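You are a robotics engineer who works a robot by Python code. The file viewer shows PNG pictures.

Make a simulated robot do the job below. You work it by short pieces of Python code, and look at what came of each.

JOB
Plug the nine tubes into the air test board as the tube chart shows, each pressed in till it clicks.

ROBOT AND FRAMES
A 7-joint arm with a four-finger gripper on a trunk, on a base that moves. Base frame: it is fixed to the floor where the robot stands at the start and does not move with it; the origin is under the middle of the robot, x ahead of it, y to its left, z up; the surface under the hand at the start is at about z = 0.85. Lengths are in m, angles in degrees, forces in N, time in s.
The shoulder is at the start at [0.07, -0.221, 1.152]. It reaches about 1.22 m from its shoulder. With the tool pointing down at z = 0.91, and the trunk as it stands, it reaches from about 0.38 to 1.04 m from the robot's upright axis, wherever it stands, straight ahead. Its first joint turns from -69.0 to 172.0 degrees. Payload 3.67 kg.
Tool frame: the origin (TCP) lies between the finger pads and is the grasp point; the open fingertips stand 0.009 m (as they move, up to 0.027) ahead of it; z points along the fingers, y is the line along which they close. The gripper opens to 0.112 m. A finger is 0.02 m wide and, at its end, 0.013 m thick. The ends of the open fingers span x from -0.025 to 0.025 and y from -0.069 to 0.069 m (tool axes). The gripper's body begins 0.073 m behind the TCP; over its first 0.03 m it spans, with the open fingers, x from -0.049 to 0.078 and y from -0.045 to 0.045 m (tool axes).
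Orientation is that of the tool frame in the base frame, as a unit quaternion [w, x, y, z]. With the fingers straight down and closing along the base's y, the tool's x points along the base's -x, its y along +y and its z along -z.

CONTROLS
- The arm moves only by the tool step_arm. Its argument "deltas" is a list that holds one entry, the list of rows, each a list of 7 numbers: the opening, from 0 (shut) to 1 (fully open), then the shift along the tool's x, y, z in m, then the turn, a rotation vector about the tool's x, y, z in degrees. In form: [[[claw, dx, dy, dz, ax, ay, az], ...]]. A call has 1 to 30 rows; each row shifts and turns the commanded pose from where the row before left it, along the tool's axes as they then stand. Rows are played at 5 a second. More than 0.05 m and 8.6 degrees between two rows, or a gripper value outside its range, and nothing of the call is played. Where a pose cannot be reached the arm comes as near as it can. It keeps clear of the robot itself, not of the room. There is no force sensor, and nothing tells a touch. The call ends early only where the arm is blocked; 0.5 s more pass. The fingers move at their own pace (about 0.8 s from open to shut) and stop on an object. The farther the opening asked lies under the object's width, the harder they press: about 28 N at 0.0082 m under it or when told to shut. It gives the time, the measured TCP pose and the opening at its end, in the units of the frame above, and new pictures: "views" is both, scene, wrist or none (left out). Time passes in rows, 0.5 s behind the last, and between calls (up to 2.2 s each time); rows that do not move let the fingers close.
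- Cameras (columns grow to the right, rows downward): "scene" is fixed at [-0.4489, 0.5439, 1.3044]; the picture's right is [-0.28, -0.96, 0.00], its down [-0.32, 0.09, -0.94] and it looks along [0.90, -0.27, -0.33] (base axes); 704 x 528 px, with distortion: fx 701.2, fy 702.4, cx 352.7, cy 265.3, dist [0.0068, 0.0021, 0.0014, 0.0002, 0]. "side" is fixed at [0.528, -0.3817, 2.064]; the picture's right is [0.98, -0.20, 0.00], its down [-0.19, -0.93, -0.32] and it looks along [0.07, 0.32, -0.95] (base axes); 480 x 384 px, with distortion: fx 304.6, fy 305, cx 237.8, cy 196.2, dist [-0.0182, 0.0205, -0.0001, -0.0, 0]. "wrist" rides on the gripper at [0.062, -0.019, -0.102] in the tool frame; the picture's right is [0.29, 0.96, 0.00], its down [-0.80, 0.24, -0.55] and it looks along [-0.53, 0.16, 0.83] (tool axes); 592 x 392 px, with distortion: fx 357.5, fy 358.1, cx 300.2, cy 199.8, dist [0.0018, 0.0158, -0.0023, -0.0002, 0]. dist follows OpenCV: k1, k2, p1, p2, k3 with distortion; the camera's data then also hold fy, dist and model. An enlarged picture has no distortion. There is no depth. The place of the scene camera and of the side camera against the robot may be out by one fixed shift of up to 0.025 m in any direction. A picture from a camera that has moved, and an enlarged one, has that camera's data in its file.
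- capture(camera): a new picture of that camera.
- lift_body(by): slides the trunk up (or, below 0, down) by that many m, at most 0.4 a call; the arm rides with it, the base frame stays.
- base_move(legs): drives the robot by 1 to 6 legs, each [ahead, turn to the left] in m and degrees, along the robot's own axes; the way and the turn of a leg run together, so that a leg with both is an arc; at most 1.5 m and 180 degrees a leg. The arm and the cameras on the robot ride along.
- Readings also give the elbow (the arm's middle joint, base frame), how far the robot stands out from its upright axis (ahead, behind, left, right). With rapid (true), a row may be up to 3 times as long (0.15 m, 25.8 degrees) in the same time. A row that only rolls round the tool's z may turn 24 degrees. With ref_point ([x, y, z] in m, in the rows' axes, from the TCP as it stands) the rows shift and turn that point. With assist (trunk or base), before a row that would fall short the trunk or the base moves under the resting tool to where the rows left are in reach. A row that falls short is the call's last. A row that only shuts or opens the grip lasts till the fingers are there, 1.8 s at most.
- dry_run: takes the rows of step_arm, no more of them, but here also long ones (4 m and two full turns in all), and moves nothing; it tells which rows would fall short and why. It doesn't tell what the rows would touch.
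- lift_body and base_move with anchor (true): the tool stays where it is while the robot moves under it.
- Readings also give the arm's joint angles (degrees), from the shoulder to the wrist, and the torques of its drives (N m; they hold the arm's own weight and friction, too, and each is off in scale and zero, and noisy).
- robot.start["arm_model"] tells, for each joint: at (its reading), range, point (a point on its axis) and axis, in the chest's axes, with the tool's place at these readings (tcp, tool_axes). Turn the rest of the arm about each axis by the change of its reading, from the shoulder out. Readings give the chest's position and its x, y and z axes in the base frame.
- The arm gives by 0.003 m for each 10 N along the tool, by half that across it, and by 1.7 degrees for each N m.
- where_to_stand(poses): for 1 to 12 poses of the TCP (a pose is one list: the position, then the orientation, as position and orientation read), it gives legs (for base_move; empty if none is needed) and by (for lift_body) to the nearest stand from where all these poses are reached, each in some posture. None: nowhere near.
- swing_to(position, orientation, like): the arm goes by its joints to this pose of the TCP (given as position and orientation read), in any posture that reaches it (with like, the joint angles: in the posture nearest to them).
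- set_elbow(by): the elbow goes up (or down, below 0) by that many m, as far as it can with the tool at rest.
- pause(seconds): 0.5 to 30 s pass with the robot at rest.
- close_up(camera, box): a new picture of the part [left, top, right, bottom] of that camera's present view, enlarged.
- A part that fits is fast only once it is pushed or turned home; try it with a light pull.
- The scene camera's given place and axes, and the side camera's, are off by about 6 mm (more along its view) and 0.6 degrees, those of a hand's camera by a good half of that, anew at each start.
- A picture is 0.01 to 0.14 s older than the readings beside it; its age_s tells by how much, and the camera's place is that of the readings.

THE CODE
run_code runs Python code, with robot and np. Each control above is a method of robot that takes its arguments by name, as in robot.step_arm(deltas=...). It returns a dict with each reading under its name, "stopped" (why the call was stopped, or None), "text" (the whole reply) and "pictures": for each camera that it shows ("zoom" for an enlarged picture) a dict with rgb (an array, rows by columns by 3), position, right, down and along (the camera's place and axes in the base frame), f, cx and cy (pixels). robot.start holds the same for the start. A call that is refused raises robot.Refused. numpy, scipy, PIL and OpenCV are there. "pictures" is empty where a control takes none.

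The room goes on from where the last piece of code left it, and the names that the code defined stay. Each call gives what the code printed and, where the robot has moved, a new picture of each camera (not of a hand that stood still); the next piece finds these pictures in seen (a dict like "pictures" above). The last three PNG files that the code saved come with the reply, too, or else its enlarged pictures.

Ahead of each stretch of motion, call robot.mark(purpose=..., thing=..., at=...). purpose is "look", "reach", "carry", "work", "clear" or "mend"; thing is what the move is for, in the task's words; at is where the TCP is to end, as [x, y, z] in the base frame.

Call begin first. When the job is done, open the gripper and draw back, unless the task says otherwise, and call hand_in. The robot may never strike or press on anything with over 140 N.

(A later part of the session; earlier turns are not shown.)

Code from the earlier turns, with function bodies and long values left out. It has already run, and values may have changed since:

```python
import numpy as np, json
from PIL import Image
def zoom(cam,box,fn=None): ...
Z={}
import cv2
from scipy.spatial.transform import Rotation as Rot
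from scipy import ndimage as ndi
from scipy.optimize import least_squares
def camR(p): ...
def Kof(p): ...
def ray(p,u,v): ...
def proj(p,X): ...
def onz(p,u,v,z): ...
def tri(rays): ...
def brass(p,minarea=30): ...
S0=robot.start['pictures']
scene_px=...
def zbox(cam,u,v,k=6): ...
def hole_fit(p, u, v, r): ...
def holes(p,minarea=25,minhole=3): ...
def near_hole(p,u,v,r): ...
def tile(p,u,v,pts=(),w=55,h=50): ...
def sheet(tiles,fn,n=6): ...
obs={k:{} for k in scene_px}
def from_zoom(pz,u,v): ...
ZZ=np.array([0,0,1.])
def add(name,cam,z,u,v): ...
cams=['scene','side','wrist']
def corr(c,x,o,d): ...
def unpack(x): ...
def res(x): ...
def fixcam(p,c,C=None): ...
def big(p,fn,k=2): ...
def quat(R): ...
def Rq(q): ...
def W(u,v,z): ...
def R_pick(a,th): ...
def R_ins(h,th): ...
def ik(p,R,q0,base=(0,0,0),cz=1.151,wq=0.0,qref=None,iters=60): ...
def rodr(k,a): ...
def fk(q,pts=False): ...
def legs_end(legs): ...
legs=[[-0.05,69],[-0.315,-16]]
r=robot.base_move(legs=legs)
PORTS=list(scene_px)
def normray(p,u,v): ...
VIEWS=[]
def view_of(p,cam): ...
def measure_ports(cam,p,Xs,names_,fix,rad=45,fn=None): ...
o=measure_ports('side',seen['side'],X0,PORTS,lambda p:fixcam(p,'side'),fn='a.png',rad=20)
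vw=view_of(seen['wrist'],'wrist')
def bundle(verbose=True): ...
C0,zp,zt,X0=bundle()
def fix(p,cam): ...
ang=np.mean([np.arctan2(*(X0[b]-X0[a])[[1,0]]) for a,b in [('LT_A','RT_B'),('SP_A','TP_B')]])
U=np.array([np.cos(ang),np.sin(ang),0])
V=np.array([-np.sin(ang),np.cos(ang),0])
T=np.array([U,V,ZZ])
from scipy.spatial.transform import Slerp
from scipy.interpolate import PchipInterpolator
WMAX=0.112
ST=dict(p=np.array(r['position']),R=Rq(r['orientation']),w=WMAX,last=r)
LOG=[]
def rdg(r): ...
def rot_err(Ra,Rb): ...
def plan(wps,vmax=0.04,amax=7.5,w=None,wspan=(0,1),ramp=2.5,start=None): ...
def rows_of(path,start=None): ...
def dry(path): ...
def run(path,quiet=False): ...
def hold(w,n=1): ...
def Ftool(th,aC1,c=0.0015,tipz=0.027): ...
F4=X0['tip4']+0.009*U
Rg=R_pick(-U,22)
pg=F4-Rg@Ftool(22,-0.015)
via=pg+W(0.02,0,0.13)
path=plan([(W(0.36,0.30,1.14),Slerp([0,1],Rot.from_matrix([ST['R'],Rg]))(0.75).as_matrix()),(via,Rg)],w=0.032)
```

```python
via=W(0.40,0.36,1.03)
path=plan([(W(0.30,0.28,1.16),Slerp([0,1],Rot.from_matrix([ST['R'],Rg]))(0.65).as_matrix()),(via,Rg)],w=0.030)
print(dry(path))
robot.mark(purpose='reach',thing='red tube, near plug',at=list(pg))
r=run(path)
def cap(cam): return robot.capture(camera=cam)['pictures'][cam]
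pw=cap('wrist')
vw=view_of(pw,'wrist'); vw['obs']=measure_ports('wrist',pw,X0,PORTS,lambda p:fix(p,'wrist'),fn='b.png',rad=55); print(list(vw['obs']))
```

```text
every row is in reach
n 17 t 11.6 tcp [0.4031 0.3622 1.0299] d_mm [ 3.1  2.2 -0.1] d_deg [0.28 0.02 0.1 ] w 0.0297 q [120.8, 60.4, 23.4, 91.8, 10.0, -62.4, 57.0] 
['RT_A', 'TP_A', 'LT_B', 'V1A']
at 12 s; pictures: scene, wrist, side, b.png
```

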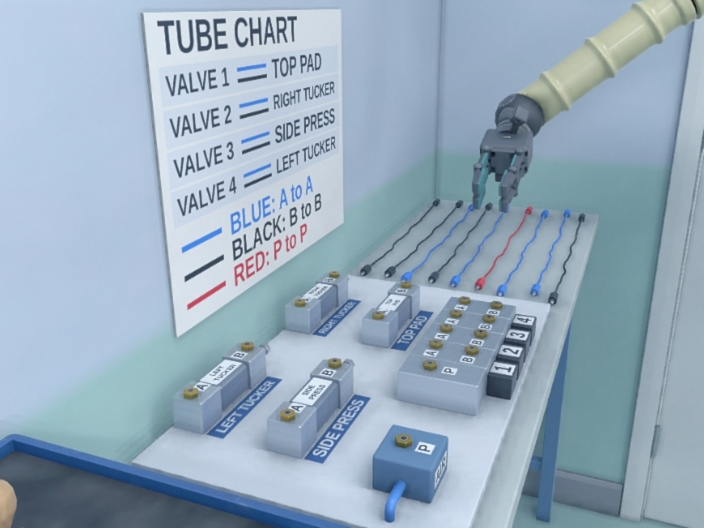

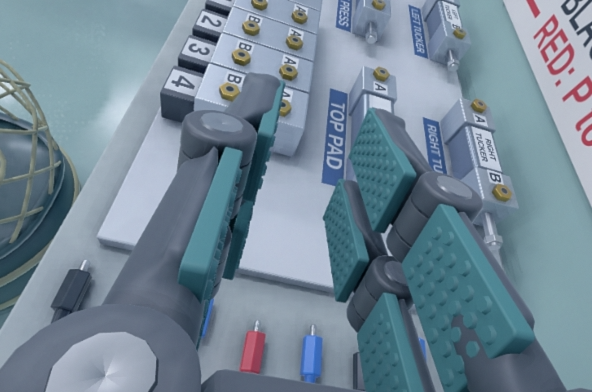

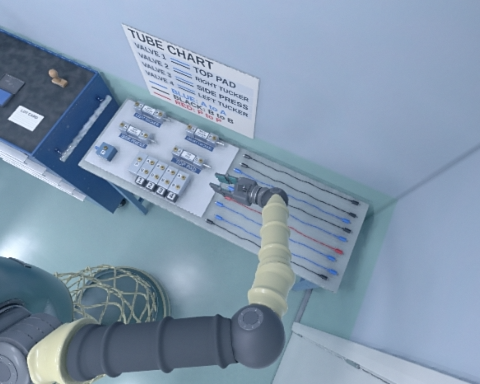

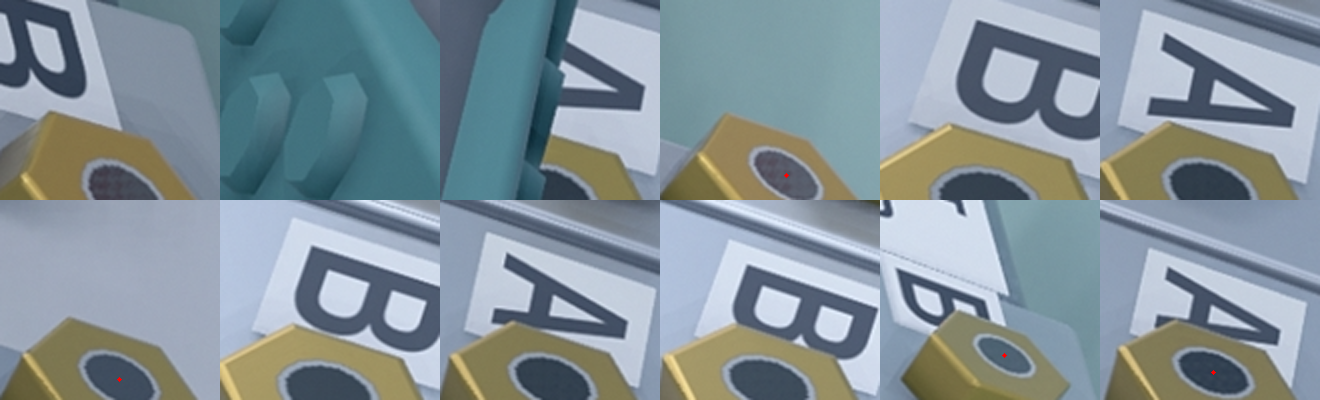

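```python
vw['obs']=measure_ports('wrist',pw,X0,[k for k in PORTS if k not in('TP_B','V4A')],lambda p:fix(p,'wrist'),fn='b.png',rad=90); print(list(vw['obs']))
VIEWS.append(vw)
C0,zp,zt,X0=bundle()
print(T@X0['V1A'],T@X0['V4A'],T@X0['tip4'])
p=zoom('scene',[440,100,560,220]); big(p,'a.png'); Z['hand_sc']=p
p=zoom('wrist',[150,60,500,392]); big(p,'c.png'); Z['hand_w']=p
```

```text
['RT_B', 'RT_A', 'V4B', 'V3A', 'TP_A', 'V3B', 'V2A', 'V2B', 'LT_B', 'V1A']
cost 22.7 249 zp,zt 0.9072 0.8557 [0.0018 0.002 ] xy sd [0.0011 0.0024]
scene [-0.0096  0.0099  0.0007] [0.6151 0.6342 0.3895]
side [-0.0119  0.0067 -0.002 ] [ 0.2353 -0.1777 -0.1336]
wrist [-0.0028 -0.0017  0.0063] [-0.193   0.2813  0.0488]
view noise mm [[0.1, -0.1, 0.0], [0.0, -0.0, -0.0], [-0.1, 0.2, -0.0]] [[-0.01, -0.01, 0.0], [-0.05, 0.04, 0.01], [-0.03, -0.05, -0.02]]
[0.0745 0.3592 0.9072] [0.2252 0.359  0.9072] [0.3989 0.3764 0.8557]
at 12 s; pictures: b.png, a.png, c.png
```

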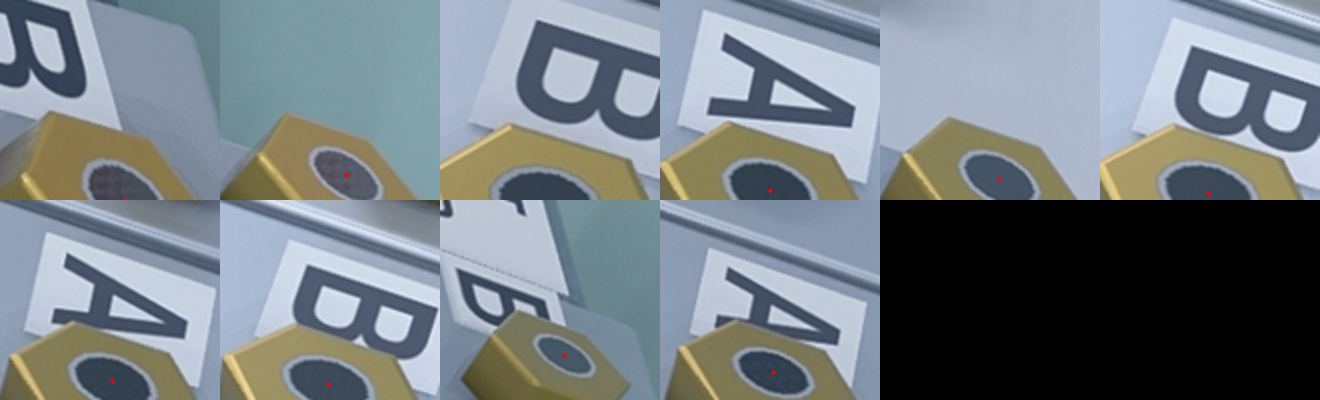

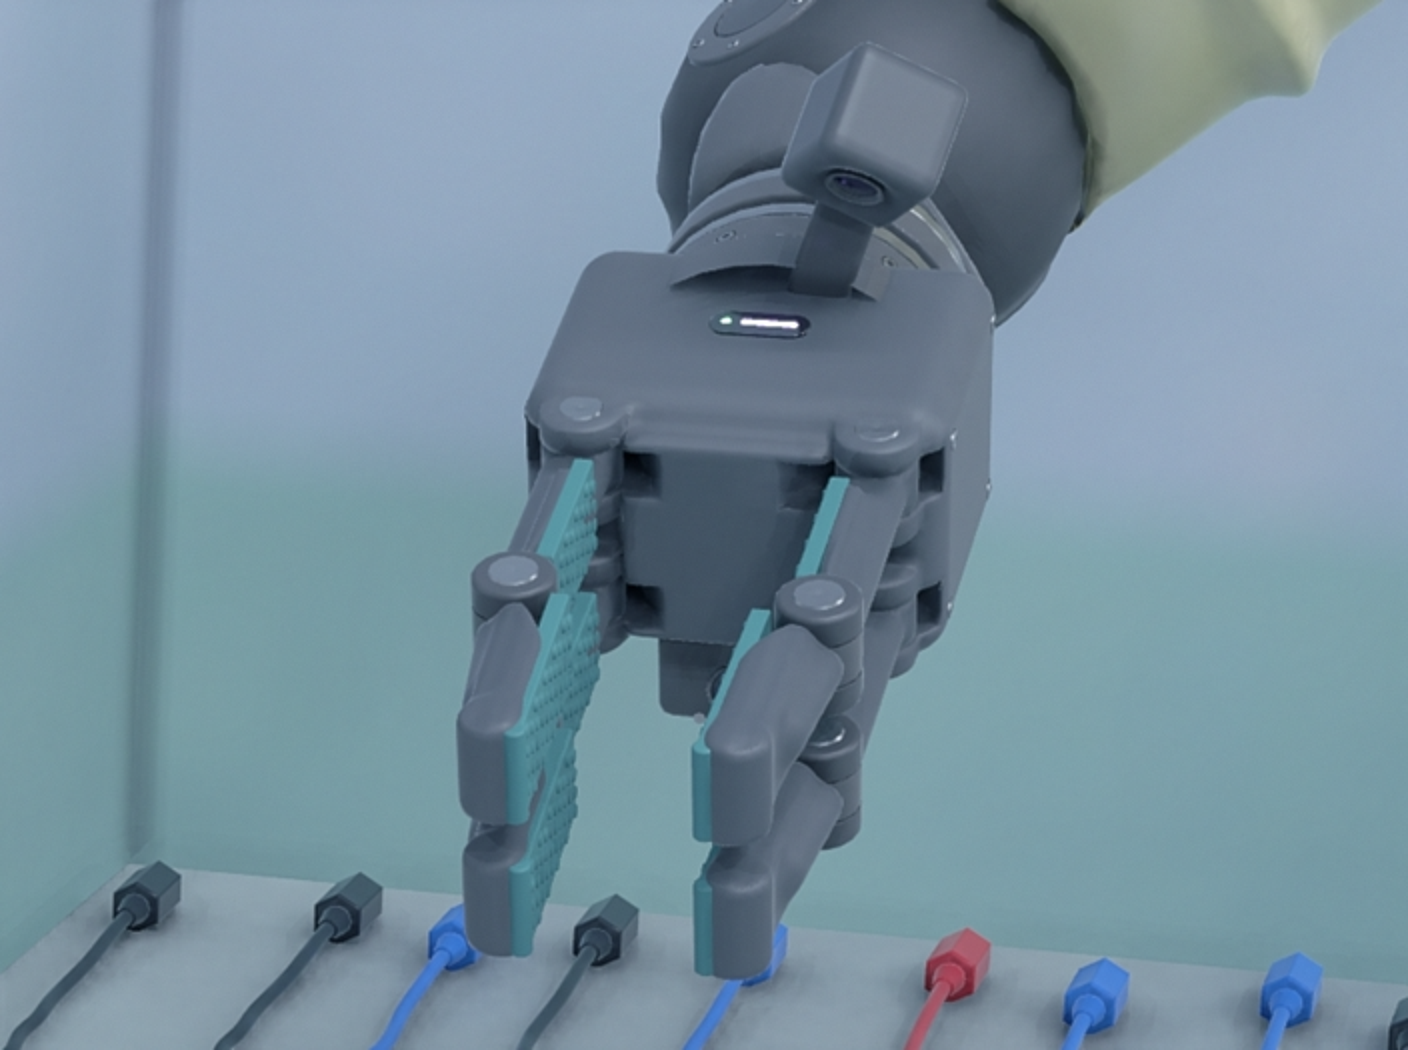

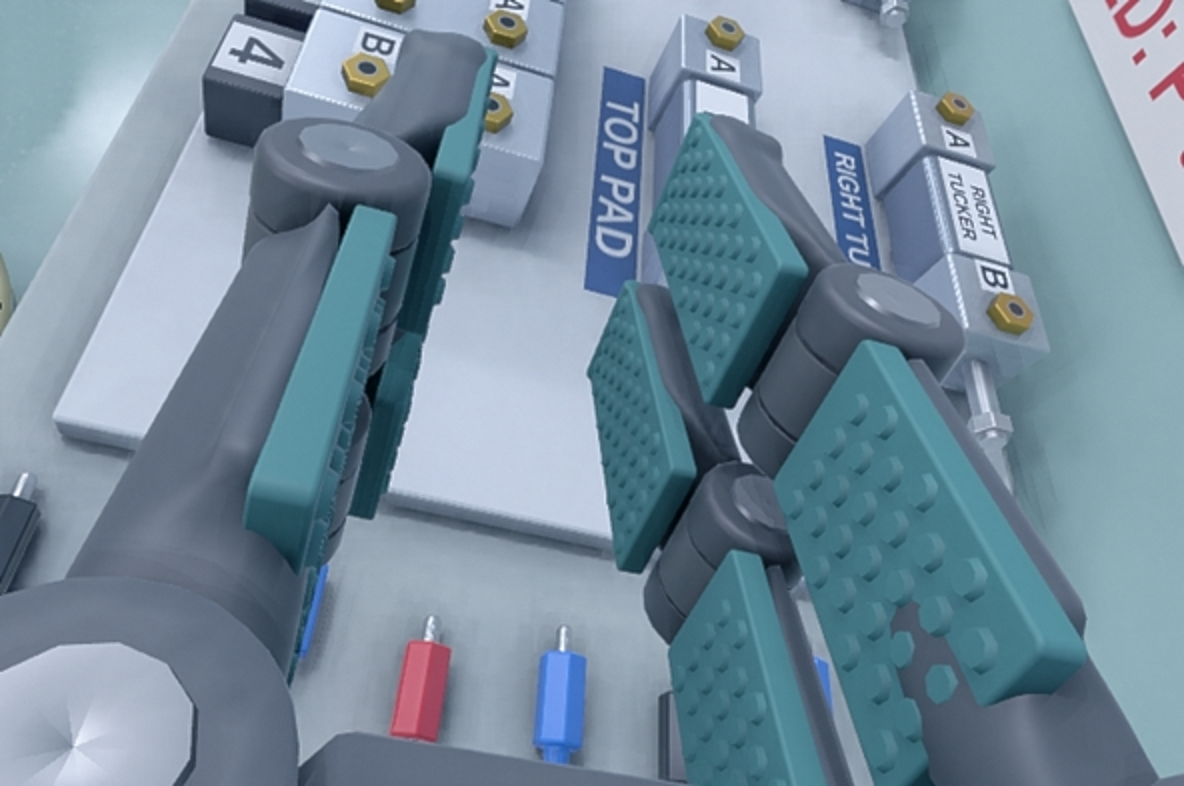

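```python
def pad_boxes(w,tip=0.027,th=0.003):
    out=[]
    for sy in(1,-1):
        for x0,x1 in((0.005,0.025),(-0.025,-0.005)):
            c=np.array([[x,sy*(w/2+t),z] for t in(0,th) for x,z in((x0,tip),(x1,tip),(x1,tip-0.04),(x0,tip-0.04))])
            out+= [c[[0,1,2,3,0]],c[[0,4,5,1]]]
    return out
def draw(p,polys,fn=None,k=2,col=(255,0,0),im=None,crop=None):
    if im is None: im=cv2.resize(p['rgb'],None,fx=k,fy=k,interpolation=cv2.INTER_CUBIC)
    for P in polys:
        uv=np.atleast_2d(proj(p,np.array(P))); uv=(uv+.5)*k-.5
        if len(uv)==1: cv2.circle(im,tuple(np.round(uv[0]*16).astype(int).tolist()),40,col,-1,cv2.LINE_AA,4)
        else: cv2.polylines(im,[np.round(uv*16).astype(np.int32)],False,col,1,cv2.LINE_AA,4)
    if fn: Image.fromarray(im if crop is None else im[crop[1]:crop[3],crop[0]:crop[2]]).save(fn)
    return im
pr,Rr=rdg(ST['last'])
polys=[b@Rr.T+pr for b in pad_boxes(0.030)]
draw(fix(Z['hand_sc'],'scene'),polys,'a.png',k=4,crop=(850,1100,1750,2050))
Z['hand_w2']=zoom('wrist',[220,70,440,290]); draw(fix(Z['hand_w2'],'wrist'),polys,'b.png')
Z['hand_sd']=zoom('side',[200,155,280,219]); draw(fix(Z['hand_sd'],'side'),polys,'c.png',k=3);
```

```text
at 12 s; pictures: a.png, b.png, c.png
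```

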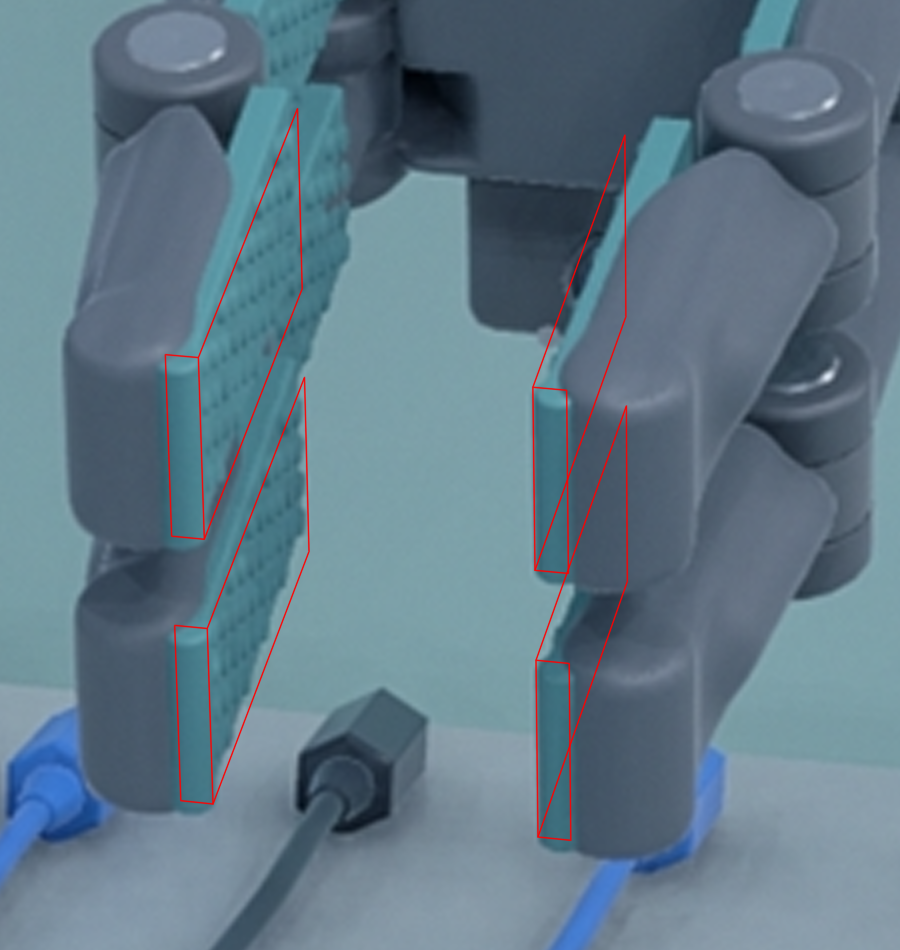

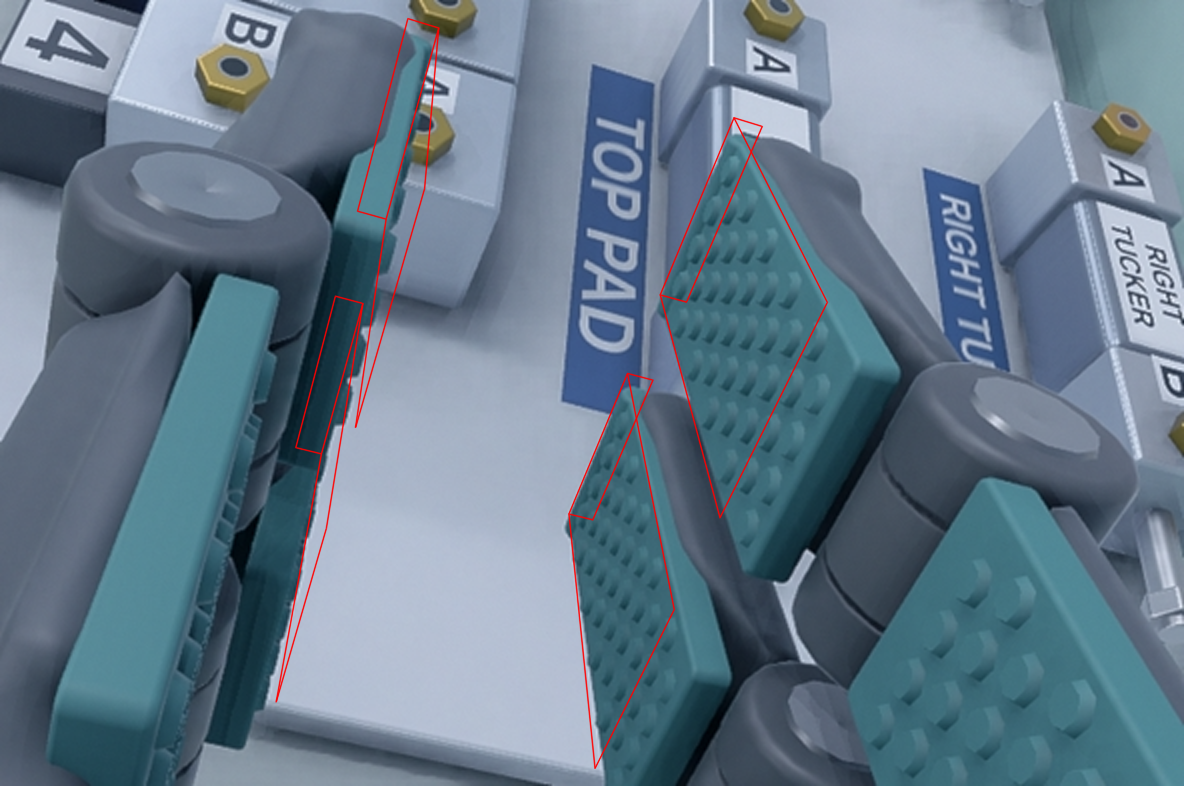

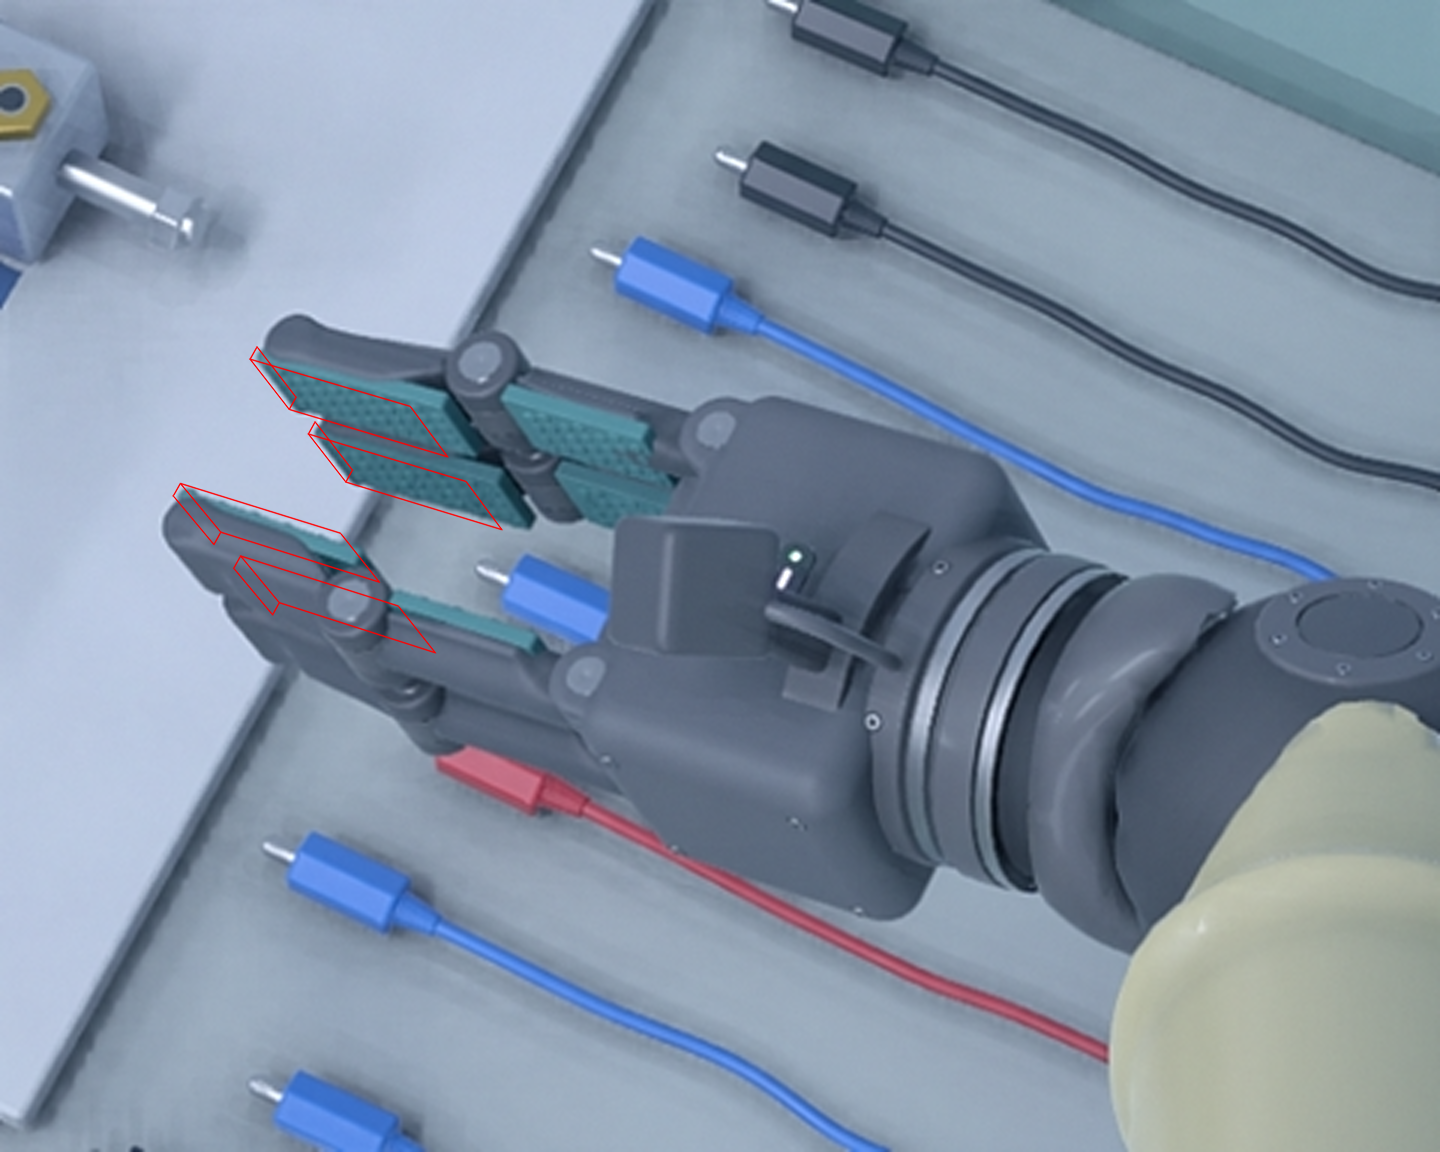

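```python
FOBS=[]  # (cam, wrist-view index for tool pose, tool point (x,y), dir)
VIEWS[-1]['tool']=(pr,Rr); iv=len(VIEWS)-1
def fobs(cam,z,k,off,items):
    for (x,sy),(u,v) in items: FOBS.append((cam,iv,np.array([x,sy*0.015]),normray(Z[z],(u+off[0]+.5)/k-.5,(v+off[1]+.5)/k-.5)))
fobs('scene','hand_sc',4,(850,1100),[((.025,1),(198,360)),((.005,1),(204,547)),((-.005,1),(206,632)),((-.025,1),(212,812)),((.025,-1),(534,394)),((.005,-1),(537,579)),((-.005,-1),(537,668)),((-.025,-1),(540,851))])
fobs('wrist','hand_w2',2,(0,0),[((.025,1),(729,131)),((.005,1),(658,310)),((-.005,1),(622,385)),((-.025,1),(564,528)),((.025,-1),(433,37))])
fobs('side','hand_sd',3,(0,0),[((.025,1),(254,361)),((.005,1),(296,412)),((-.005,1),(314,436)),((-.025,1),(351,484)),((.025,-1),(185,486))])
def bundle(verbose=True):
    nm=list(X0); wi=[i for i,v in enumerate(VIEWS) if v['cam']=='wrist']; nw=len(wi)
    def un(x):
        C={'scene':x[0:6],'side':x[6:12],'wrist':x[12:18]}; zp,zt,tz=x[18:21]; N=x[21:21+6*nw].reshape(-1,6); y=x[21+6*nw:].reshape(-1,2)
        return C,zp,zt,tz,N,{n:np.array([*y[i],zp if n in PORTS else zt]) for i,n in enumerate(nm)}
    def rs(x):
        C,zp,zt,tz,N,X=un(x); r=[]; PO={}; RN=Rot.from_rotvec(N[:,3:]).as_matrix(); RC={c:Rot.from_rotvec(C[c][3:]).as_matrix() for c in C}
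        for i,v in enumerate(VIEWS):
            c=C[v['cam']]
            if v['cam']=='wrist':
                j=wi.index(i); R=RN[j]@v['R']@RC['wrist']; o=v['pos']+v['R']@c[:3]+N[j,:3]
            else: R=RC[v['cam']]@v['R']; o=v['pos']+c[:3]
            PO[i]=(o,R); ks=list(v['obs']); q=(np.array([X[k] for k in ks])-o)@R; d=np.array([v['obs'][k] for k in ks])
            s=np.array([0.0001 if k in PORTS else 0.001 for k in ks])
            r+=list(((q[:,:2]-d[:,:2]*q[:,2:])/s[:,None]).ravel())
        for cam,i,xy,d in FOBS:
            j=wi.index(i); p,R=VIEWS[i]['tool']; Xw=p+R@np.r_[xy,tz]; Xw=VIEWS[i]['pos']+RN[j]@(Xw-VIEWS[i]['pos'])+N[j,:3]
            o,Rc=PO[{'scene':0,'side':1,'wrist':i}[cam]]; q=(Xw-o)@Rc; r+=list((q[:2]-d[:2]*q[2])/(0.0006 if cam=='side' else 0.0003))
        for c,sp,sr in [('scene',.015,.01),('side',.015,.01),('wrist',np.array([.0025,.0025,.005]),.005)]: r+=list(C[c][:3]/sp)+list(C[c][3:]/sr)
        r+=list((C['scene'][:3]-C['side'][:3])/0.008)+list((N[:,:3]/0.0005).ravel())+list((N[:,3:]/0.0015).ravel())+[(tz-.0267)/.0005]
        return np.array(r)
    x=np.r_[C0['scene'],C0['side'],C0['wrist'],X0['VP'][2],X0['tip4'][2],.0267,np.zeros(6*nw),np.array([X0[n][:2] for n in nm]).ravel()]
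    sol=least_squares(rs,x,loss='soft_l1',x_scale=0.001,max_nfev=30); C,zp,zt,tz,N,X=un(sol.x)
    sd=np.sqrt(np.diag(np.linalg.inv(sol.jac.T@sol.jac)))
    if verbose:
        print('cost',round(sol.cost,1),len(sol.fun),'zp,zt,tipz',round(zp,4),round(zt,4),round(tz,4),sd[18:21],'xy sd',sd[21+6*nw:23+6*nw])
        for c in C: print(c,C[c][:3],np.degrees(C[c][3:]))
        print('view noise mm',np.round(N[:,:3]*1e3,1).tolist(),np.round(np.degrees(N[:,3:]),2).tolist())
        print('pitch',np.linalg.norm(X['V4A']-X['V1A'])/3,np.linalg.norm(X['RT_A']-X['TP_A']),np.linalg.norm(X['RT_A']-X['LT_A']))
    return C,zp,zt,X
C0,zp,zt,X0=bundle()

DIM=dict(af=0.012,Lb=0.025,rp=0.0025,Lp=0.010)
def plug_edges(F,Rp,o,dim=None,sil_only=True,pin=True):
    """Rp columns: n (vertex up), side, a (pin direction). returns silhouette segments seen from o"""
    d=dim or DIM; rc=d['af']/np.sqrt(3); an=np.arange(6)*np.pi/3
    vf=np.c_[rc*np.cos(an),rc*np.sin(an),np.zeros(6)]; vb=vf-[0,0,d['Lb']]; ol=(o-F)@Rp
    fn=np.c_[np.cos(an+np.pi/6),np.sin(an+np.pi/6),np.zeros(6)]; vis=fn@ol>d['af']/2; fv=ol[2]>0; bv=ol[2]<-d['Lb']; E=[]
    for k in range(6):
        k1=(k+1)%6
        if (vis[k]!=vis[k-1]) or (not sil_only and vis[k]): E.append((f'l{k}',vf[k],vb[k]))
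        if (vis[k]!=fv) or (not sil_only and vis[k]): E.append((f'f{k}',vf[k],vf[k1]))
        if (vis[k]!=bv) or (not sil_only and vis[k]): E.append((f'b{k}',vb[k],vb[k1]))
    if pin:
        s=np.array([-ol[1],ol[0],0]); s/=np.linalg.norm(s); c=np.array([0,0,d['Lp']-d['rp']])
        for sg in(1,-1): E.append((f'p{sg}',sg*s*d['rp']+[0,0,0.001],sg*s*d['rp']+c))
        vd=(ol-c)/np.linalg.norm(ol-c); t=np.cross(s,vd); t*=np.sign(t[2]); a=np.linspace(0,np.pi,5)
        pts=[c+d['rp']*(np.cos(x)*s+np.sin(x)*t) for x in a]
        for i in range(4): E.append((f't{i}',pts[i],pts[i+1]))
    return [(n,F+Rp@a,F+Rp@b) for n,a,b in E]
def pj(p,X):
    c=(np.atleast_2d(X)-p['position'])@camR(p); return np.c_[p['f']*c[:,0]/c[:,2]+p['cx'],p['f']*c[:,1]/c[:,2]+p['cy']]
def Rplug(a,up=ZZ):
    a=a/np.linalg.norm(a); n=up-a*(up@a); n/=np.linalg.norm(n); return np.array([n,np.cross(a,n),a]).T
def plug_polys(F,Rp,p,dim=None): return [np.array([a,b]) for n,a,b in plug_edges(F,Rp,p['position'],dim,False)]
def look_at(cam,X,half=0.03,base=None):
    p=fix(base or cap(cam),cam); u,v=proj(p,X); d=(X-p['position'])@p['along']; H,Wd=p['rgb'].shape[:2]
    if not(0<=u<Wd and 0<=v<H) or d<0: return None
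    k=float(np.clip(H/(2*half*p['f']/d),1.2,6)); return fix(zoom(cam,zbox(cam,u,v,k)),cam)
def crop_at(p,X,half=0.03,size=600,polys=(),im=None):
    u,v=pj(p,X)[0]; d=(X-p['position'])@p['along']; h=half*p['f']/d; k=size/(2*h)
    M=np.array([[k,0,size/2-k*u],[0,k,size/2-k*v]]); im=cv2.warpAffine(p['rgb'],M,(size,size),flags=cv2.INTER_CUBIC)
    for P in polys:
        col=(255,255,0)
        if isinstance(P,tuple): P,col=P
        uv=pj(p,np.array(P))*k+M[:,2]
        if len(uv)==1: cv2.circle(im,tuple(np.round(uv[0]*16).astype(int).tolist()),32,col,-1,cv2.LINE_AA,4)
        else: cv2.polylines(im,[np.round(uv*16).astype(np.int32)],False,col,1,cv2.LINE_AA,4)
    return im
F4=X0['tip4']+0.009*U; Rp4=Rplug(-U)
PS={c:look_at(c,F4+0.008*U) for c in cams}
PS['w0']=fix(Z['w_plug'],'wrist')
sheet([crop_at(p,F4+0.008*U,0.025,polys=plug_polys(F4,Rp4,p)) for p in PS.values()],'a.png',2)
```

```text
cost 36.2 286 zp,zt,tipz 0.9082 0.8567 0.0267 [0.0006 0.0008 0.0005] xy sd [0.0008 0.0007]
scene [-0.0089  0.0074  0.0009] [0.6165 0.6478 0.4559]
side [-0.0134  0.0074 -0.0043] [ 0.2562 -0.2106 -0.0715]
wrist [-0.0025 -0.0029  0.0064] [-0.1946  0.3247  0.0007]
view noise mm [[0.1, -0.1, 0.2], [0.4, 0.3, 0.0], [-0.7, -0.2, -0.2]] [[0.04, -0.03, 0.0], [-0.03, 0.03, 0.02], [-0.09, -0.02, 0.03]]
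pitch 0.050088763949058535 0.12023672139623096 0.2704021082492488
at 12 s; pictures: a.png
```

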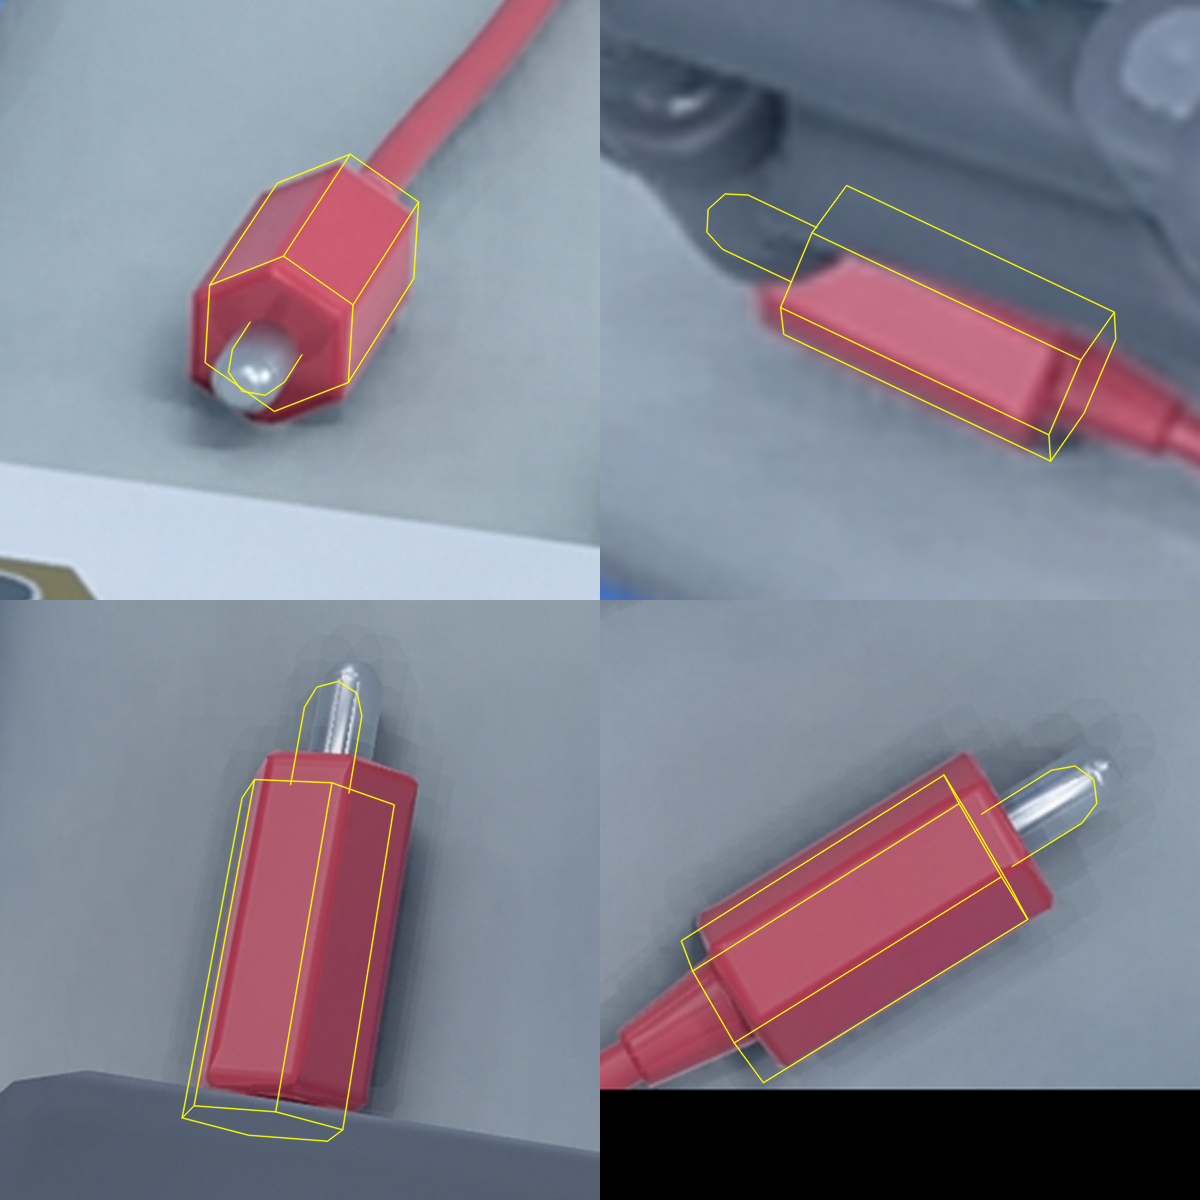

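```python
def plugness(rgb,col):
    im=rgb.astype(np.float32); R_,G_,B_=im[...,0],im[...,1],im[...,2]; s=im.mean(-1)+15
    if col=='red': return np.clip((R_-G_)/s/0.5,-.2,1)
    if col=='blue': return np.clip((B_-R_)/s/0.9,0,1)
    return np.clip(1-(s-55)/110,0,1)
def fit_plug(views,F,Rp,col,free='xyzwr',dim=None,fitdim=False,occl=None,ranges=(3,1.5,0.8,0.5),prior=None,verbose=True):
    """free: x,y,z shift in plug frame (n,side,a); w yaw (about n), p pitch (about side), r roll"""
    dim=dict(dim or DIM); F=F.copy();Rp=Rp.copy(); F00=F.copy();R00=Rp.copy(); maps=[cv2.GaussianBlur(plugness(p['rgb'],col),(0,0),0.8) for p in views]
    idx=['xyzwpr'.index(c) for c in free]
    for rg in ranges:
        M=[]
        for vi,(p,mp) in enumerate(zip(views,maps)):
            d=(F-p['position'])@p['along']; ppm=p['f']/d/1000
            for n,a,b in plug_edges(F,Rp,p['position'],dim,True,False):
                A,B=pj(p,[a,b]); L=np.linalg.norm(B-A)
                if L<3: continue
                t=(B-A)/L; nr=np.array([-t[1],t[0]]); cen=pj(p,F-Rp[:,2]*dim['Lb']/2)[0]
                if nr@((A+B)/2-cen)<0: nr=-nr
                ns=max(2,int(L/ppm/1.0))
                for f in np.linspace(.15,.85,ns) if n[0]!='l' else np.linspace(.05,.95,ns):
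                    Xs=a+f*(b-a)
                    if occl is not None and occl(p['position'],Xs): continue
                    q=pj(p,Xs)[0]; s=np.arange(-max(rg*ppm,2.5)-2,max(rg*ppm,2.5)+2.01,.25); xy=q+np.outer(s,nr)
                    if xy.min()<1 or xy[:,0].max()>mp.shape[1]-2 or xy[:,1].max()>mp.shape[0]-2: continue
                    v=ndi.map_coordinates(mp,[xy[:,1],xy[:,0]],order=1); g=v[:-12]-v[12:]; k=np.argmax(g)
                    if g[k]<0.10 or k in(0,len(g)-1): continue
                    lo,hi=max(0,k-5),min(len(g),k+6); ww=np.clip(g[lo:hi]-.7*g[k],0,None); so=(s[6:-6][lo:hi]@ww)/ww.sum()
                    M.append((vi,n,f,q+so*nr,nr,ppm,(Xs-F)@Rp))
        if len(M)<6: print('few edges',len(M)); return F,Rp,dim,0
        vis=np.array([m[0] for m in M]); loc=np.array([m[6] for m in M]); tg=np.array([m[3] for m in M]); nrs=np.array([m[4] for m in M]); pm=np.array([m[5] for m in M])
        def ap(x):
            y=np.zeros(6); y[idx]=x[:len(idx)]; return F+Rp@y[:3]*1e-3,Rp@Rot.from_rotvec(np.radians(y[3:])).as_matrix()
        def rs(x):
            F2,R2=ap(x); l=loc*([1+x[-2]/100,1+x[-2]/100,1+x[-1]/100] if fitdim else 1); Xw=F2+l@R2.T; r=np.zeros(len(M))
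            for vi,p in enumerate(views):
                m=vis==vi
                if m.any(): r[m]=((pj(p,Xw[m])-tg[m])*nrs[m]).sum(1)/pm[m]/0.15
            pr_=np.r_[(F2-F00)@R00*1e3,np.degrees(Rot.from_matrix(R00.T@R2).as_rotvec())]/np.array(prior or [5,5,5,10,10,20])
            return np.r_[r,pr_]
        sol=least_squares(rs,np.zeros(len(idx)+2*fitdim),loss='cauchy'); F,Rp=ap(sol.x)
        if fitdim: dim['af']*=1+sol.x[-2]/100; dim['Lb']*=1+sol.x[-1]/100
    e=np.abs(sol.fun[:len(M)])*.15
    if verbose: print('edges',[int((vis==i).sum()) for i in range(len(views))],'median mm',round(np.median(e),3),'inl',round((e<.25).mean(),2))
    return F,Rp,dim,len(M)
vs=[PS['scene'],PS['wrist'],PS['w0']]
F4,Rp4,dm,_=fit_plug(vs,F4-0.002*U,Rp4,'red',free='xyzwpr',fitdim=True)
print(T@F4,(T@Rp4).T,dm)
sheet([crop_at(p,F4+0.008*U,0.025,polys=plug_polys(F4,Rp4,p,dm)) for p in PS.values()],'a.png',2)
```

```text
edges [49, 23, 66] median mm 0.063 inl 0.7
[0.4042 0.3751 0.8568] [[ 0.0209 -0.0629  0.9978]
 [-0.0016  0.998   0.0629]
 [-0.9998 -0.0029  0.0208]] {'af': np.float64(0.012985369487413963), 'Lb': np.float64(0.024963660203042113), 'rp': 0.0025, 'Lp': 0.01}
at 12 s; pictures: a.png
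```

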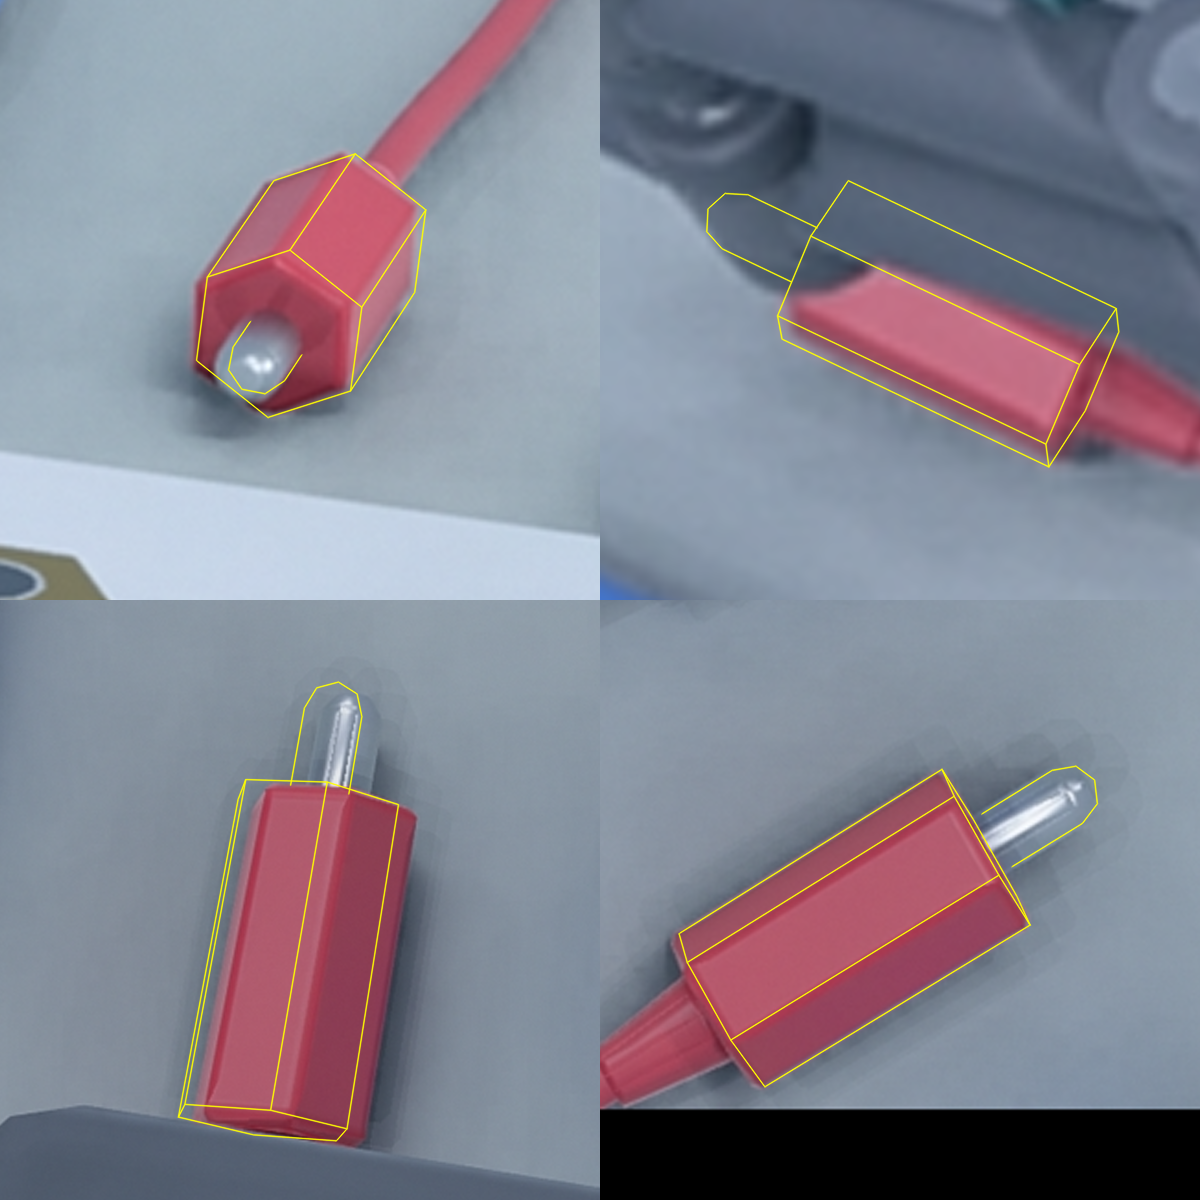

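```python
DIM=dict(af=0.013,Lb=0.025,rp=0.003,Lp=0.0095)
def sync(k=0.5):
    p,R=rdg(ST['last']); ST['p']=ST['p']+k*(p-ST['p']); ST['R']=Rot.from_rotvec(k*np.radians(rot_err(R,ST['R']))).as_matrix()@ST['R']
sync(1.0); ST['p']=ST['p']+np.array([-.0007,-.0002,-.0002])
F4=W(0.4042,0.3755,0.8568)
pg=F4-Rg@Ftool(22,-0.015)
pre=pg+W(0.003,0,0.022)
r=run(plan([(pre+W(0,0,.03),Rg),(pre,Rg)],vmax=0.03))
def finger_occl(p,R,w):
    boxes=[]
    for sy in(1,-1):
        for x0,x1 in((0.004,0.026),(-0.026,-0.004)):
            ys=sorted([sy*(w/2-.001),sy*(w/2+.016)]); boxes.append(([x0,ys[0],-0.02],[x1,ys[1],0.028]))
            ys=sorted([sy*(w/2+.001),sy*.04]); boxes.append(([x0,ys[0],-0.075],[x1,ys[1],-0.02]))
    boxes.append(([-.03,-.045,-.3],[.03,.045,-.071])); lo=np.array([b[0] for b in boxes]);hi=np.array([b[1] for b in boxes])
    def f(o,X):
        o=(o-p)@R;X=(X-p)@R;d=X-o;d[np.abs(d)<1e-9]=1e-9;t1=(lo-o)/d;t2=(hi-o)/d
        a=np.minimum(t1,t2).max(1);b=np.maximum(t1,t2).min(1);return bool(((a<b)&(a<1)&(b>0)).any())
    return f
pr,Rr=rdg(r)
vs=[look_at('wrist',F4+0.008*U,0.04),look_at('scene',F4+0.008*U)]
Fw,Rw,_,_=fit_plug(vs[:1],F4,Rplug(-U),'red',free='yzw',occl=finger_occl(pr,Rr,0.03)); print('wrist only',T@Fw,T@Rw[:,2])
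Fw,Rw,_,_=fit_plug(vs,Fw,Rw,'red',free='xyzw',occl=finger_occl(pr,Rr,0.03)); print('both',T@Fw,T@Rw[:,2])
pads=[(b@Rr.T+pr,(255,0,0)) for b in pad_boxes(0.030)]
sheet([crop_at(p,F4+W(0.008,0,.015),0.04,polys=plug_polys(Fw,Rw,p)+pads) for p in vs],'a.png',2)
```

```text
n 7 t 13.9 tcp [0.4352 0.3738 0.9055] d_mm [-2.7 -1.7 -1.1] d_deg [-0.42  0.11 -0.04] w 0.0297 q [103.0, 56.9, 28.8, 80.1, 14.1, -66.4, 47.4] 
edges [40] median mm 0.026 inl 0.98
wrist only [0.4036 0.3752 0.8568] [-1.      0.0042  0.    ]
edges [43, 57] median mm 0.128 inl 0.63
both [0.4033 0.3757 0.8567] [-1.      0.0065  0.    ]
at 14 s; pictures: scene, wrist, side, a.png
```

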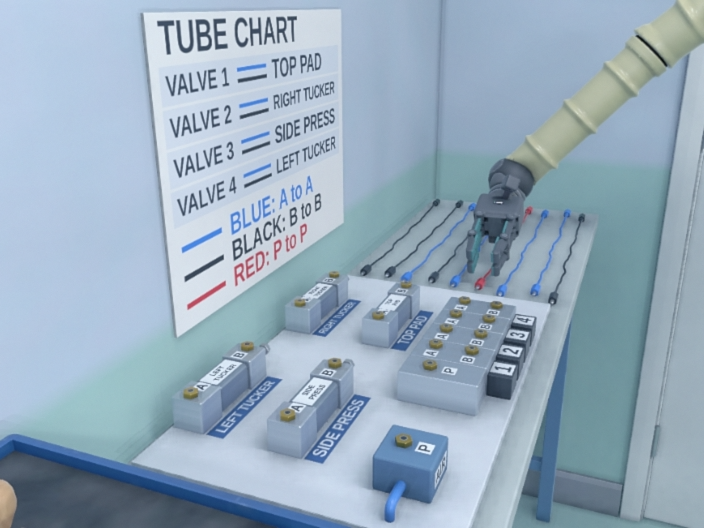

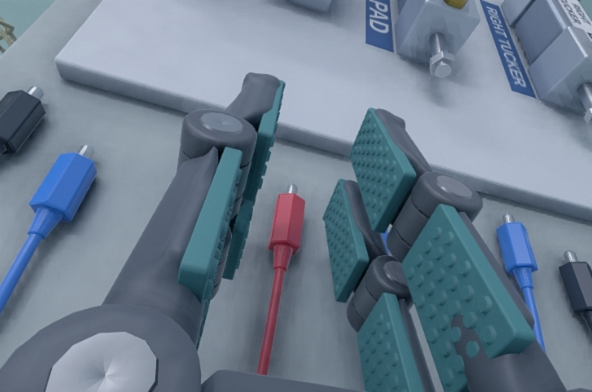

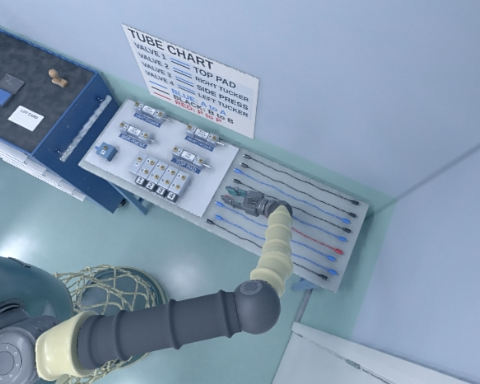

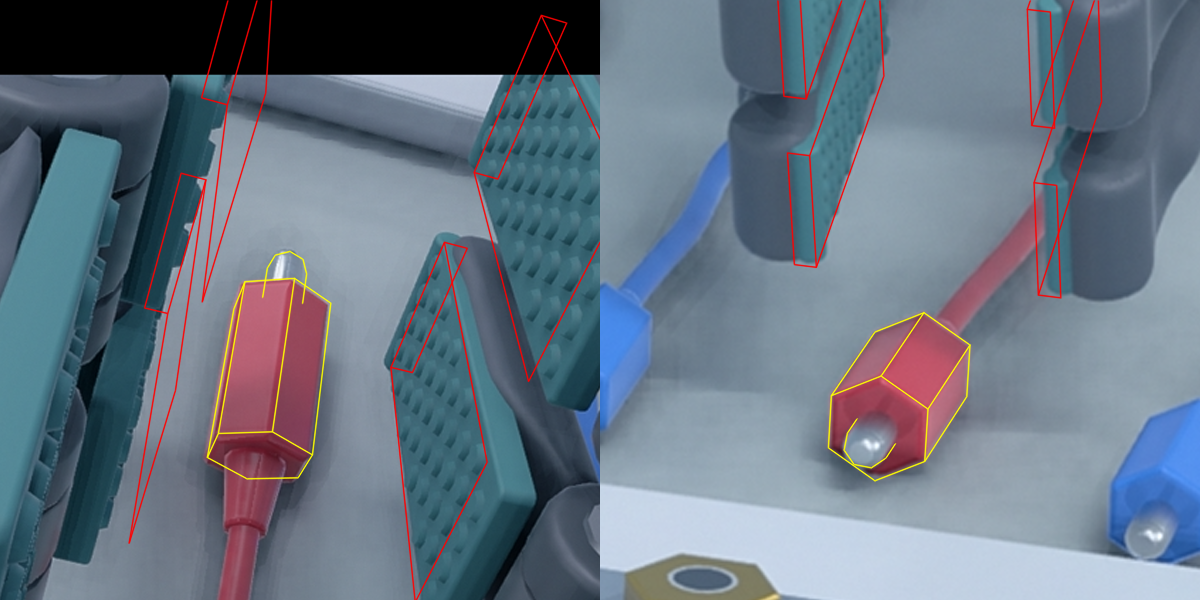

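```python
p0_,R0_=np.array(robot.start['position']),Rq(robot.start['orientation'])
HE_t=R0_.T@(S0['wrist']['position']-p0_); HE_R=R0_.T@camR(S0['wrist']); print(HE_t,HE_R)
def tool_of(p):
    R=Rot.from_matrix(camR(p)@HE_R.T).as_matrix(); return np.array(p['position'])-R@HE_t,R
print('prev: step reading',T@LOG[0][2],'cmd',T@LOG[0][0],'from pic',T@tool_of(pw)[0],T@tool_of(Z['hand_w2'])[0])
print('now: step reading',T@LOG[1][2],'cmd',T@LOG[1][0],'pic',T@tool_of(seen['wrist'])[0])
c=robot.capture(camera='wrist'); print(c['text']); print(T@tool_of(c['pictures']['wrist'])[0], c.keys())
for L in LOG:
    p_,R_=fk(L[4]); print(T@(np.array(ST['last']['chest position'])+np.array(ST['last']['chest axes']).T@p_),T@L[2])
print(ST['last']['text'])
```

```text
[ 0.0629 -0.0186 -0.1027] [[ 0.2875 -0.7984 -0.5291]
 [ 0.9578  0.2405  0.1575]
 [ 0.0015 -0.552   0.8339]]
prev: step reading [0.4031 0.3622 1.0299] cmd [0.4  0.36 1.03] from pic [0.4034 0.3623 1.0272] [0.4034 0.3623 1.0272]
now: step reading [0.4352 0.3738 0.9055] cmd [0.4379 0.3755 0.9066] pic [0.4357 0.3722 0.9051]
taken
[0.4357 0.3722 0.9051] dict_keys(['stopped', 'text', 'taken', 'pictures'])
[0.4014 0.3614 1.0311] [0.4031 0.3622 1.0299]
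[0.4342 0.3723 0.9052] [0.4352 0.3738 0.9055]
time_s: 13.9
position: [0.5732, 0.0237, 0.9055]
orientation: [-0.53, 0.274, 0.782, 0.181]
gripper_width: 0.0297
joint angles: [103.0, 56.9, 28.8, 80.1, 14.1, -66.4, 47.4]
joint torques: [40.33, -7.77, 13.38, -4.63, 1.14, -1.18, 0.01]
elbow: [0.5544, -0.3903, 1.3276]
joints allow a turn about the tool's z of: [150.0, -240.0]
trunk travel left (down, up): [-0.74, 0.1]
robot x, y, heading: [-0.188, -0.3025, 53.8]
stands out: [0.772, 0.28, 0.3, 0.738]
chest position: [-0.1881, -0.303, 1.2941]
chest axes: [[0.5931, 0.8051, -0.0004], [-0.8051, 0.5931, 0.0009], [0.0009, -0.0002, 1.0]]
at 14 s; pictures: none, as the robot has not moved
```

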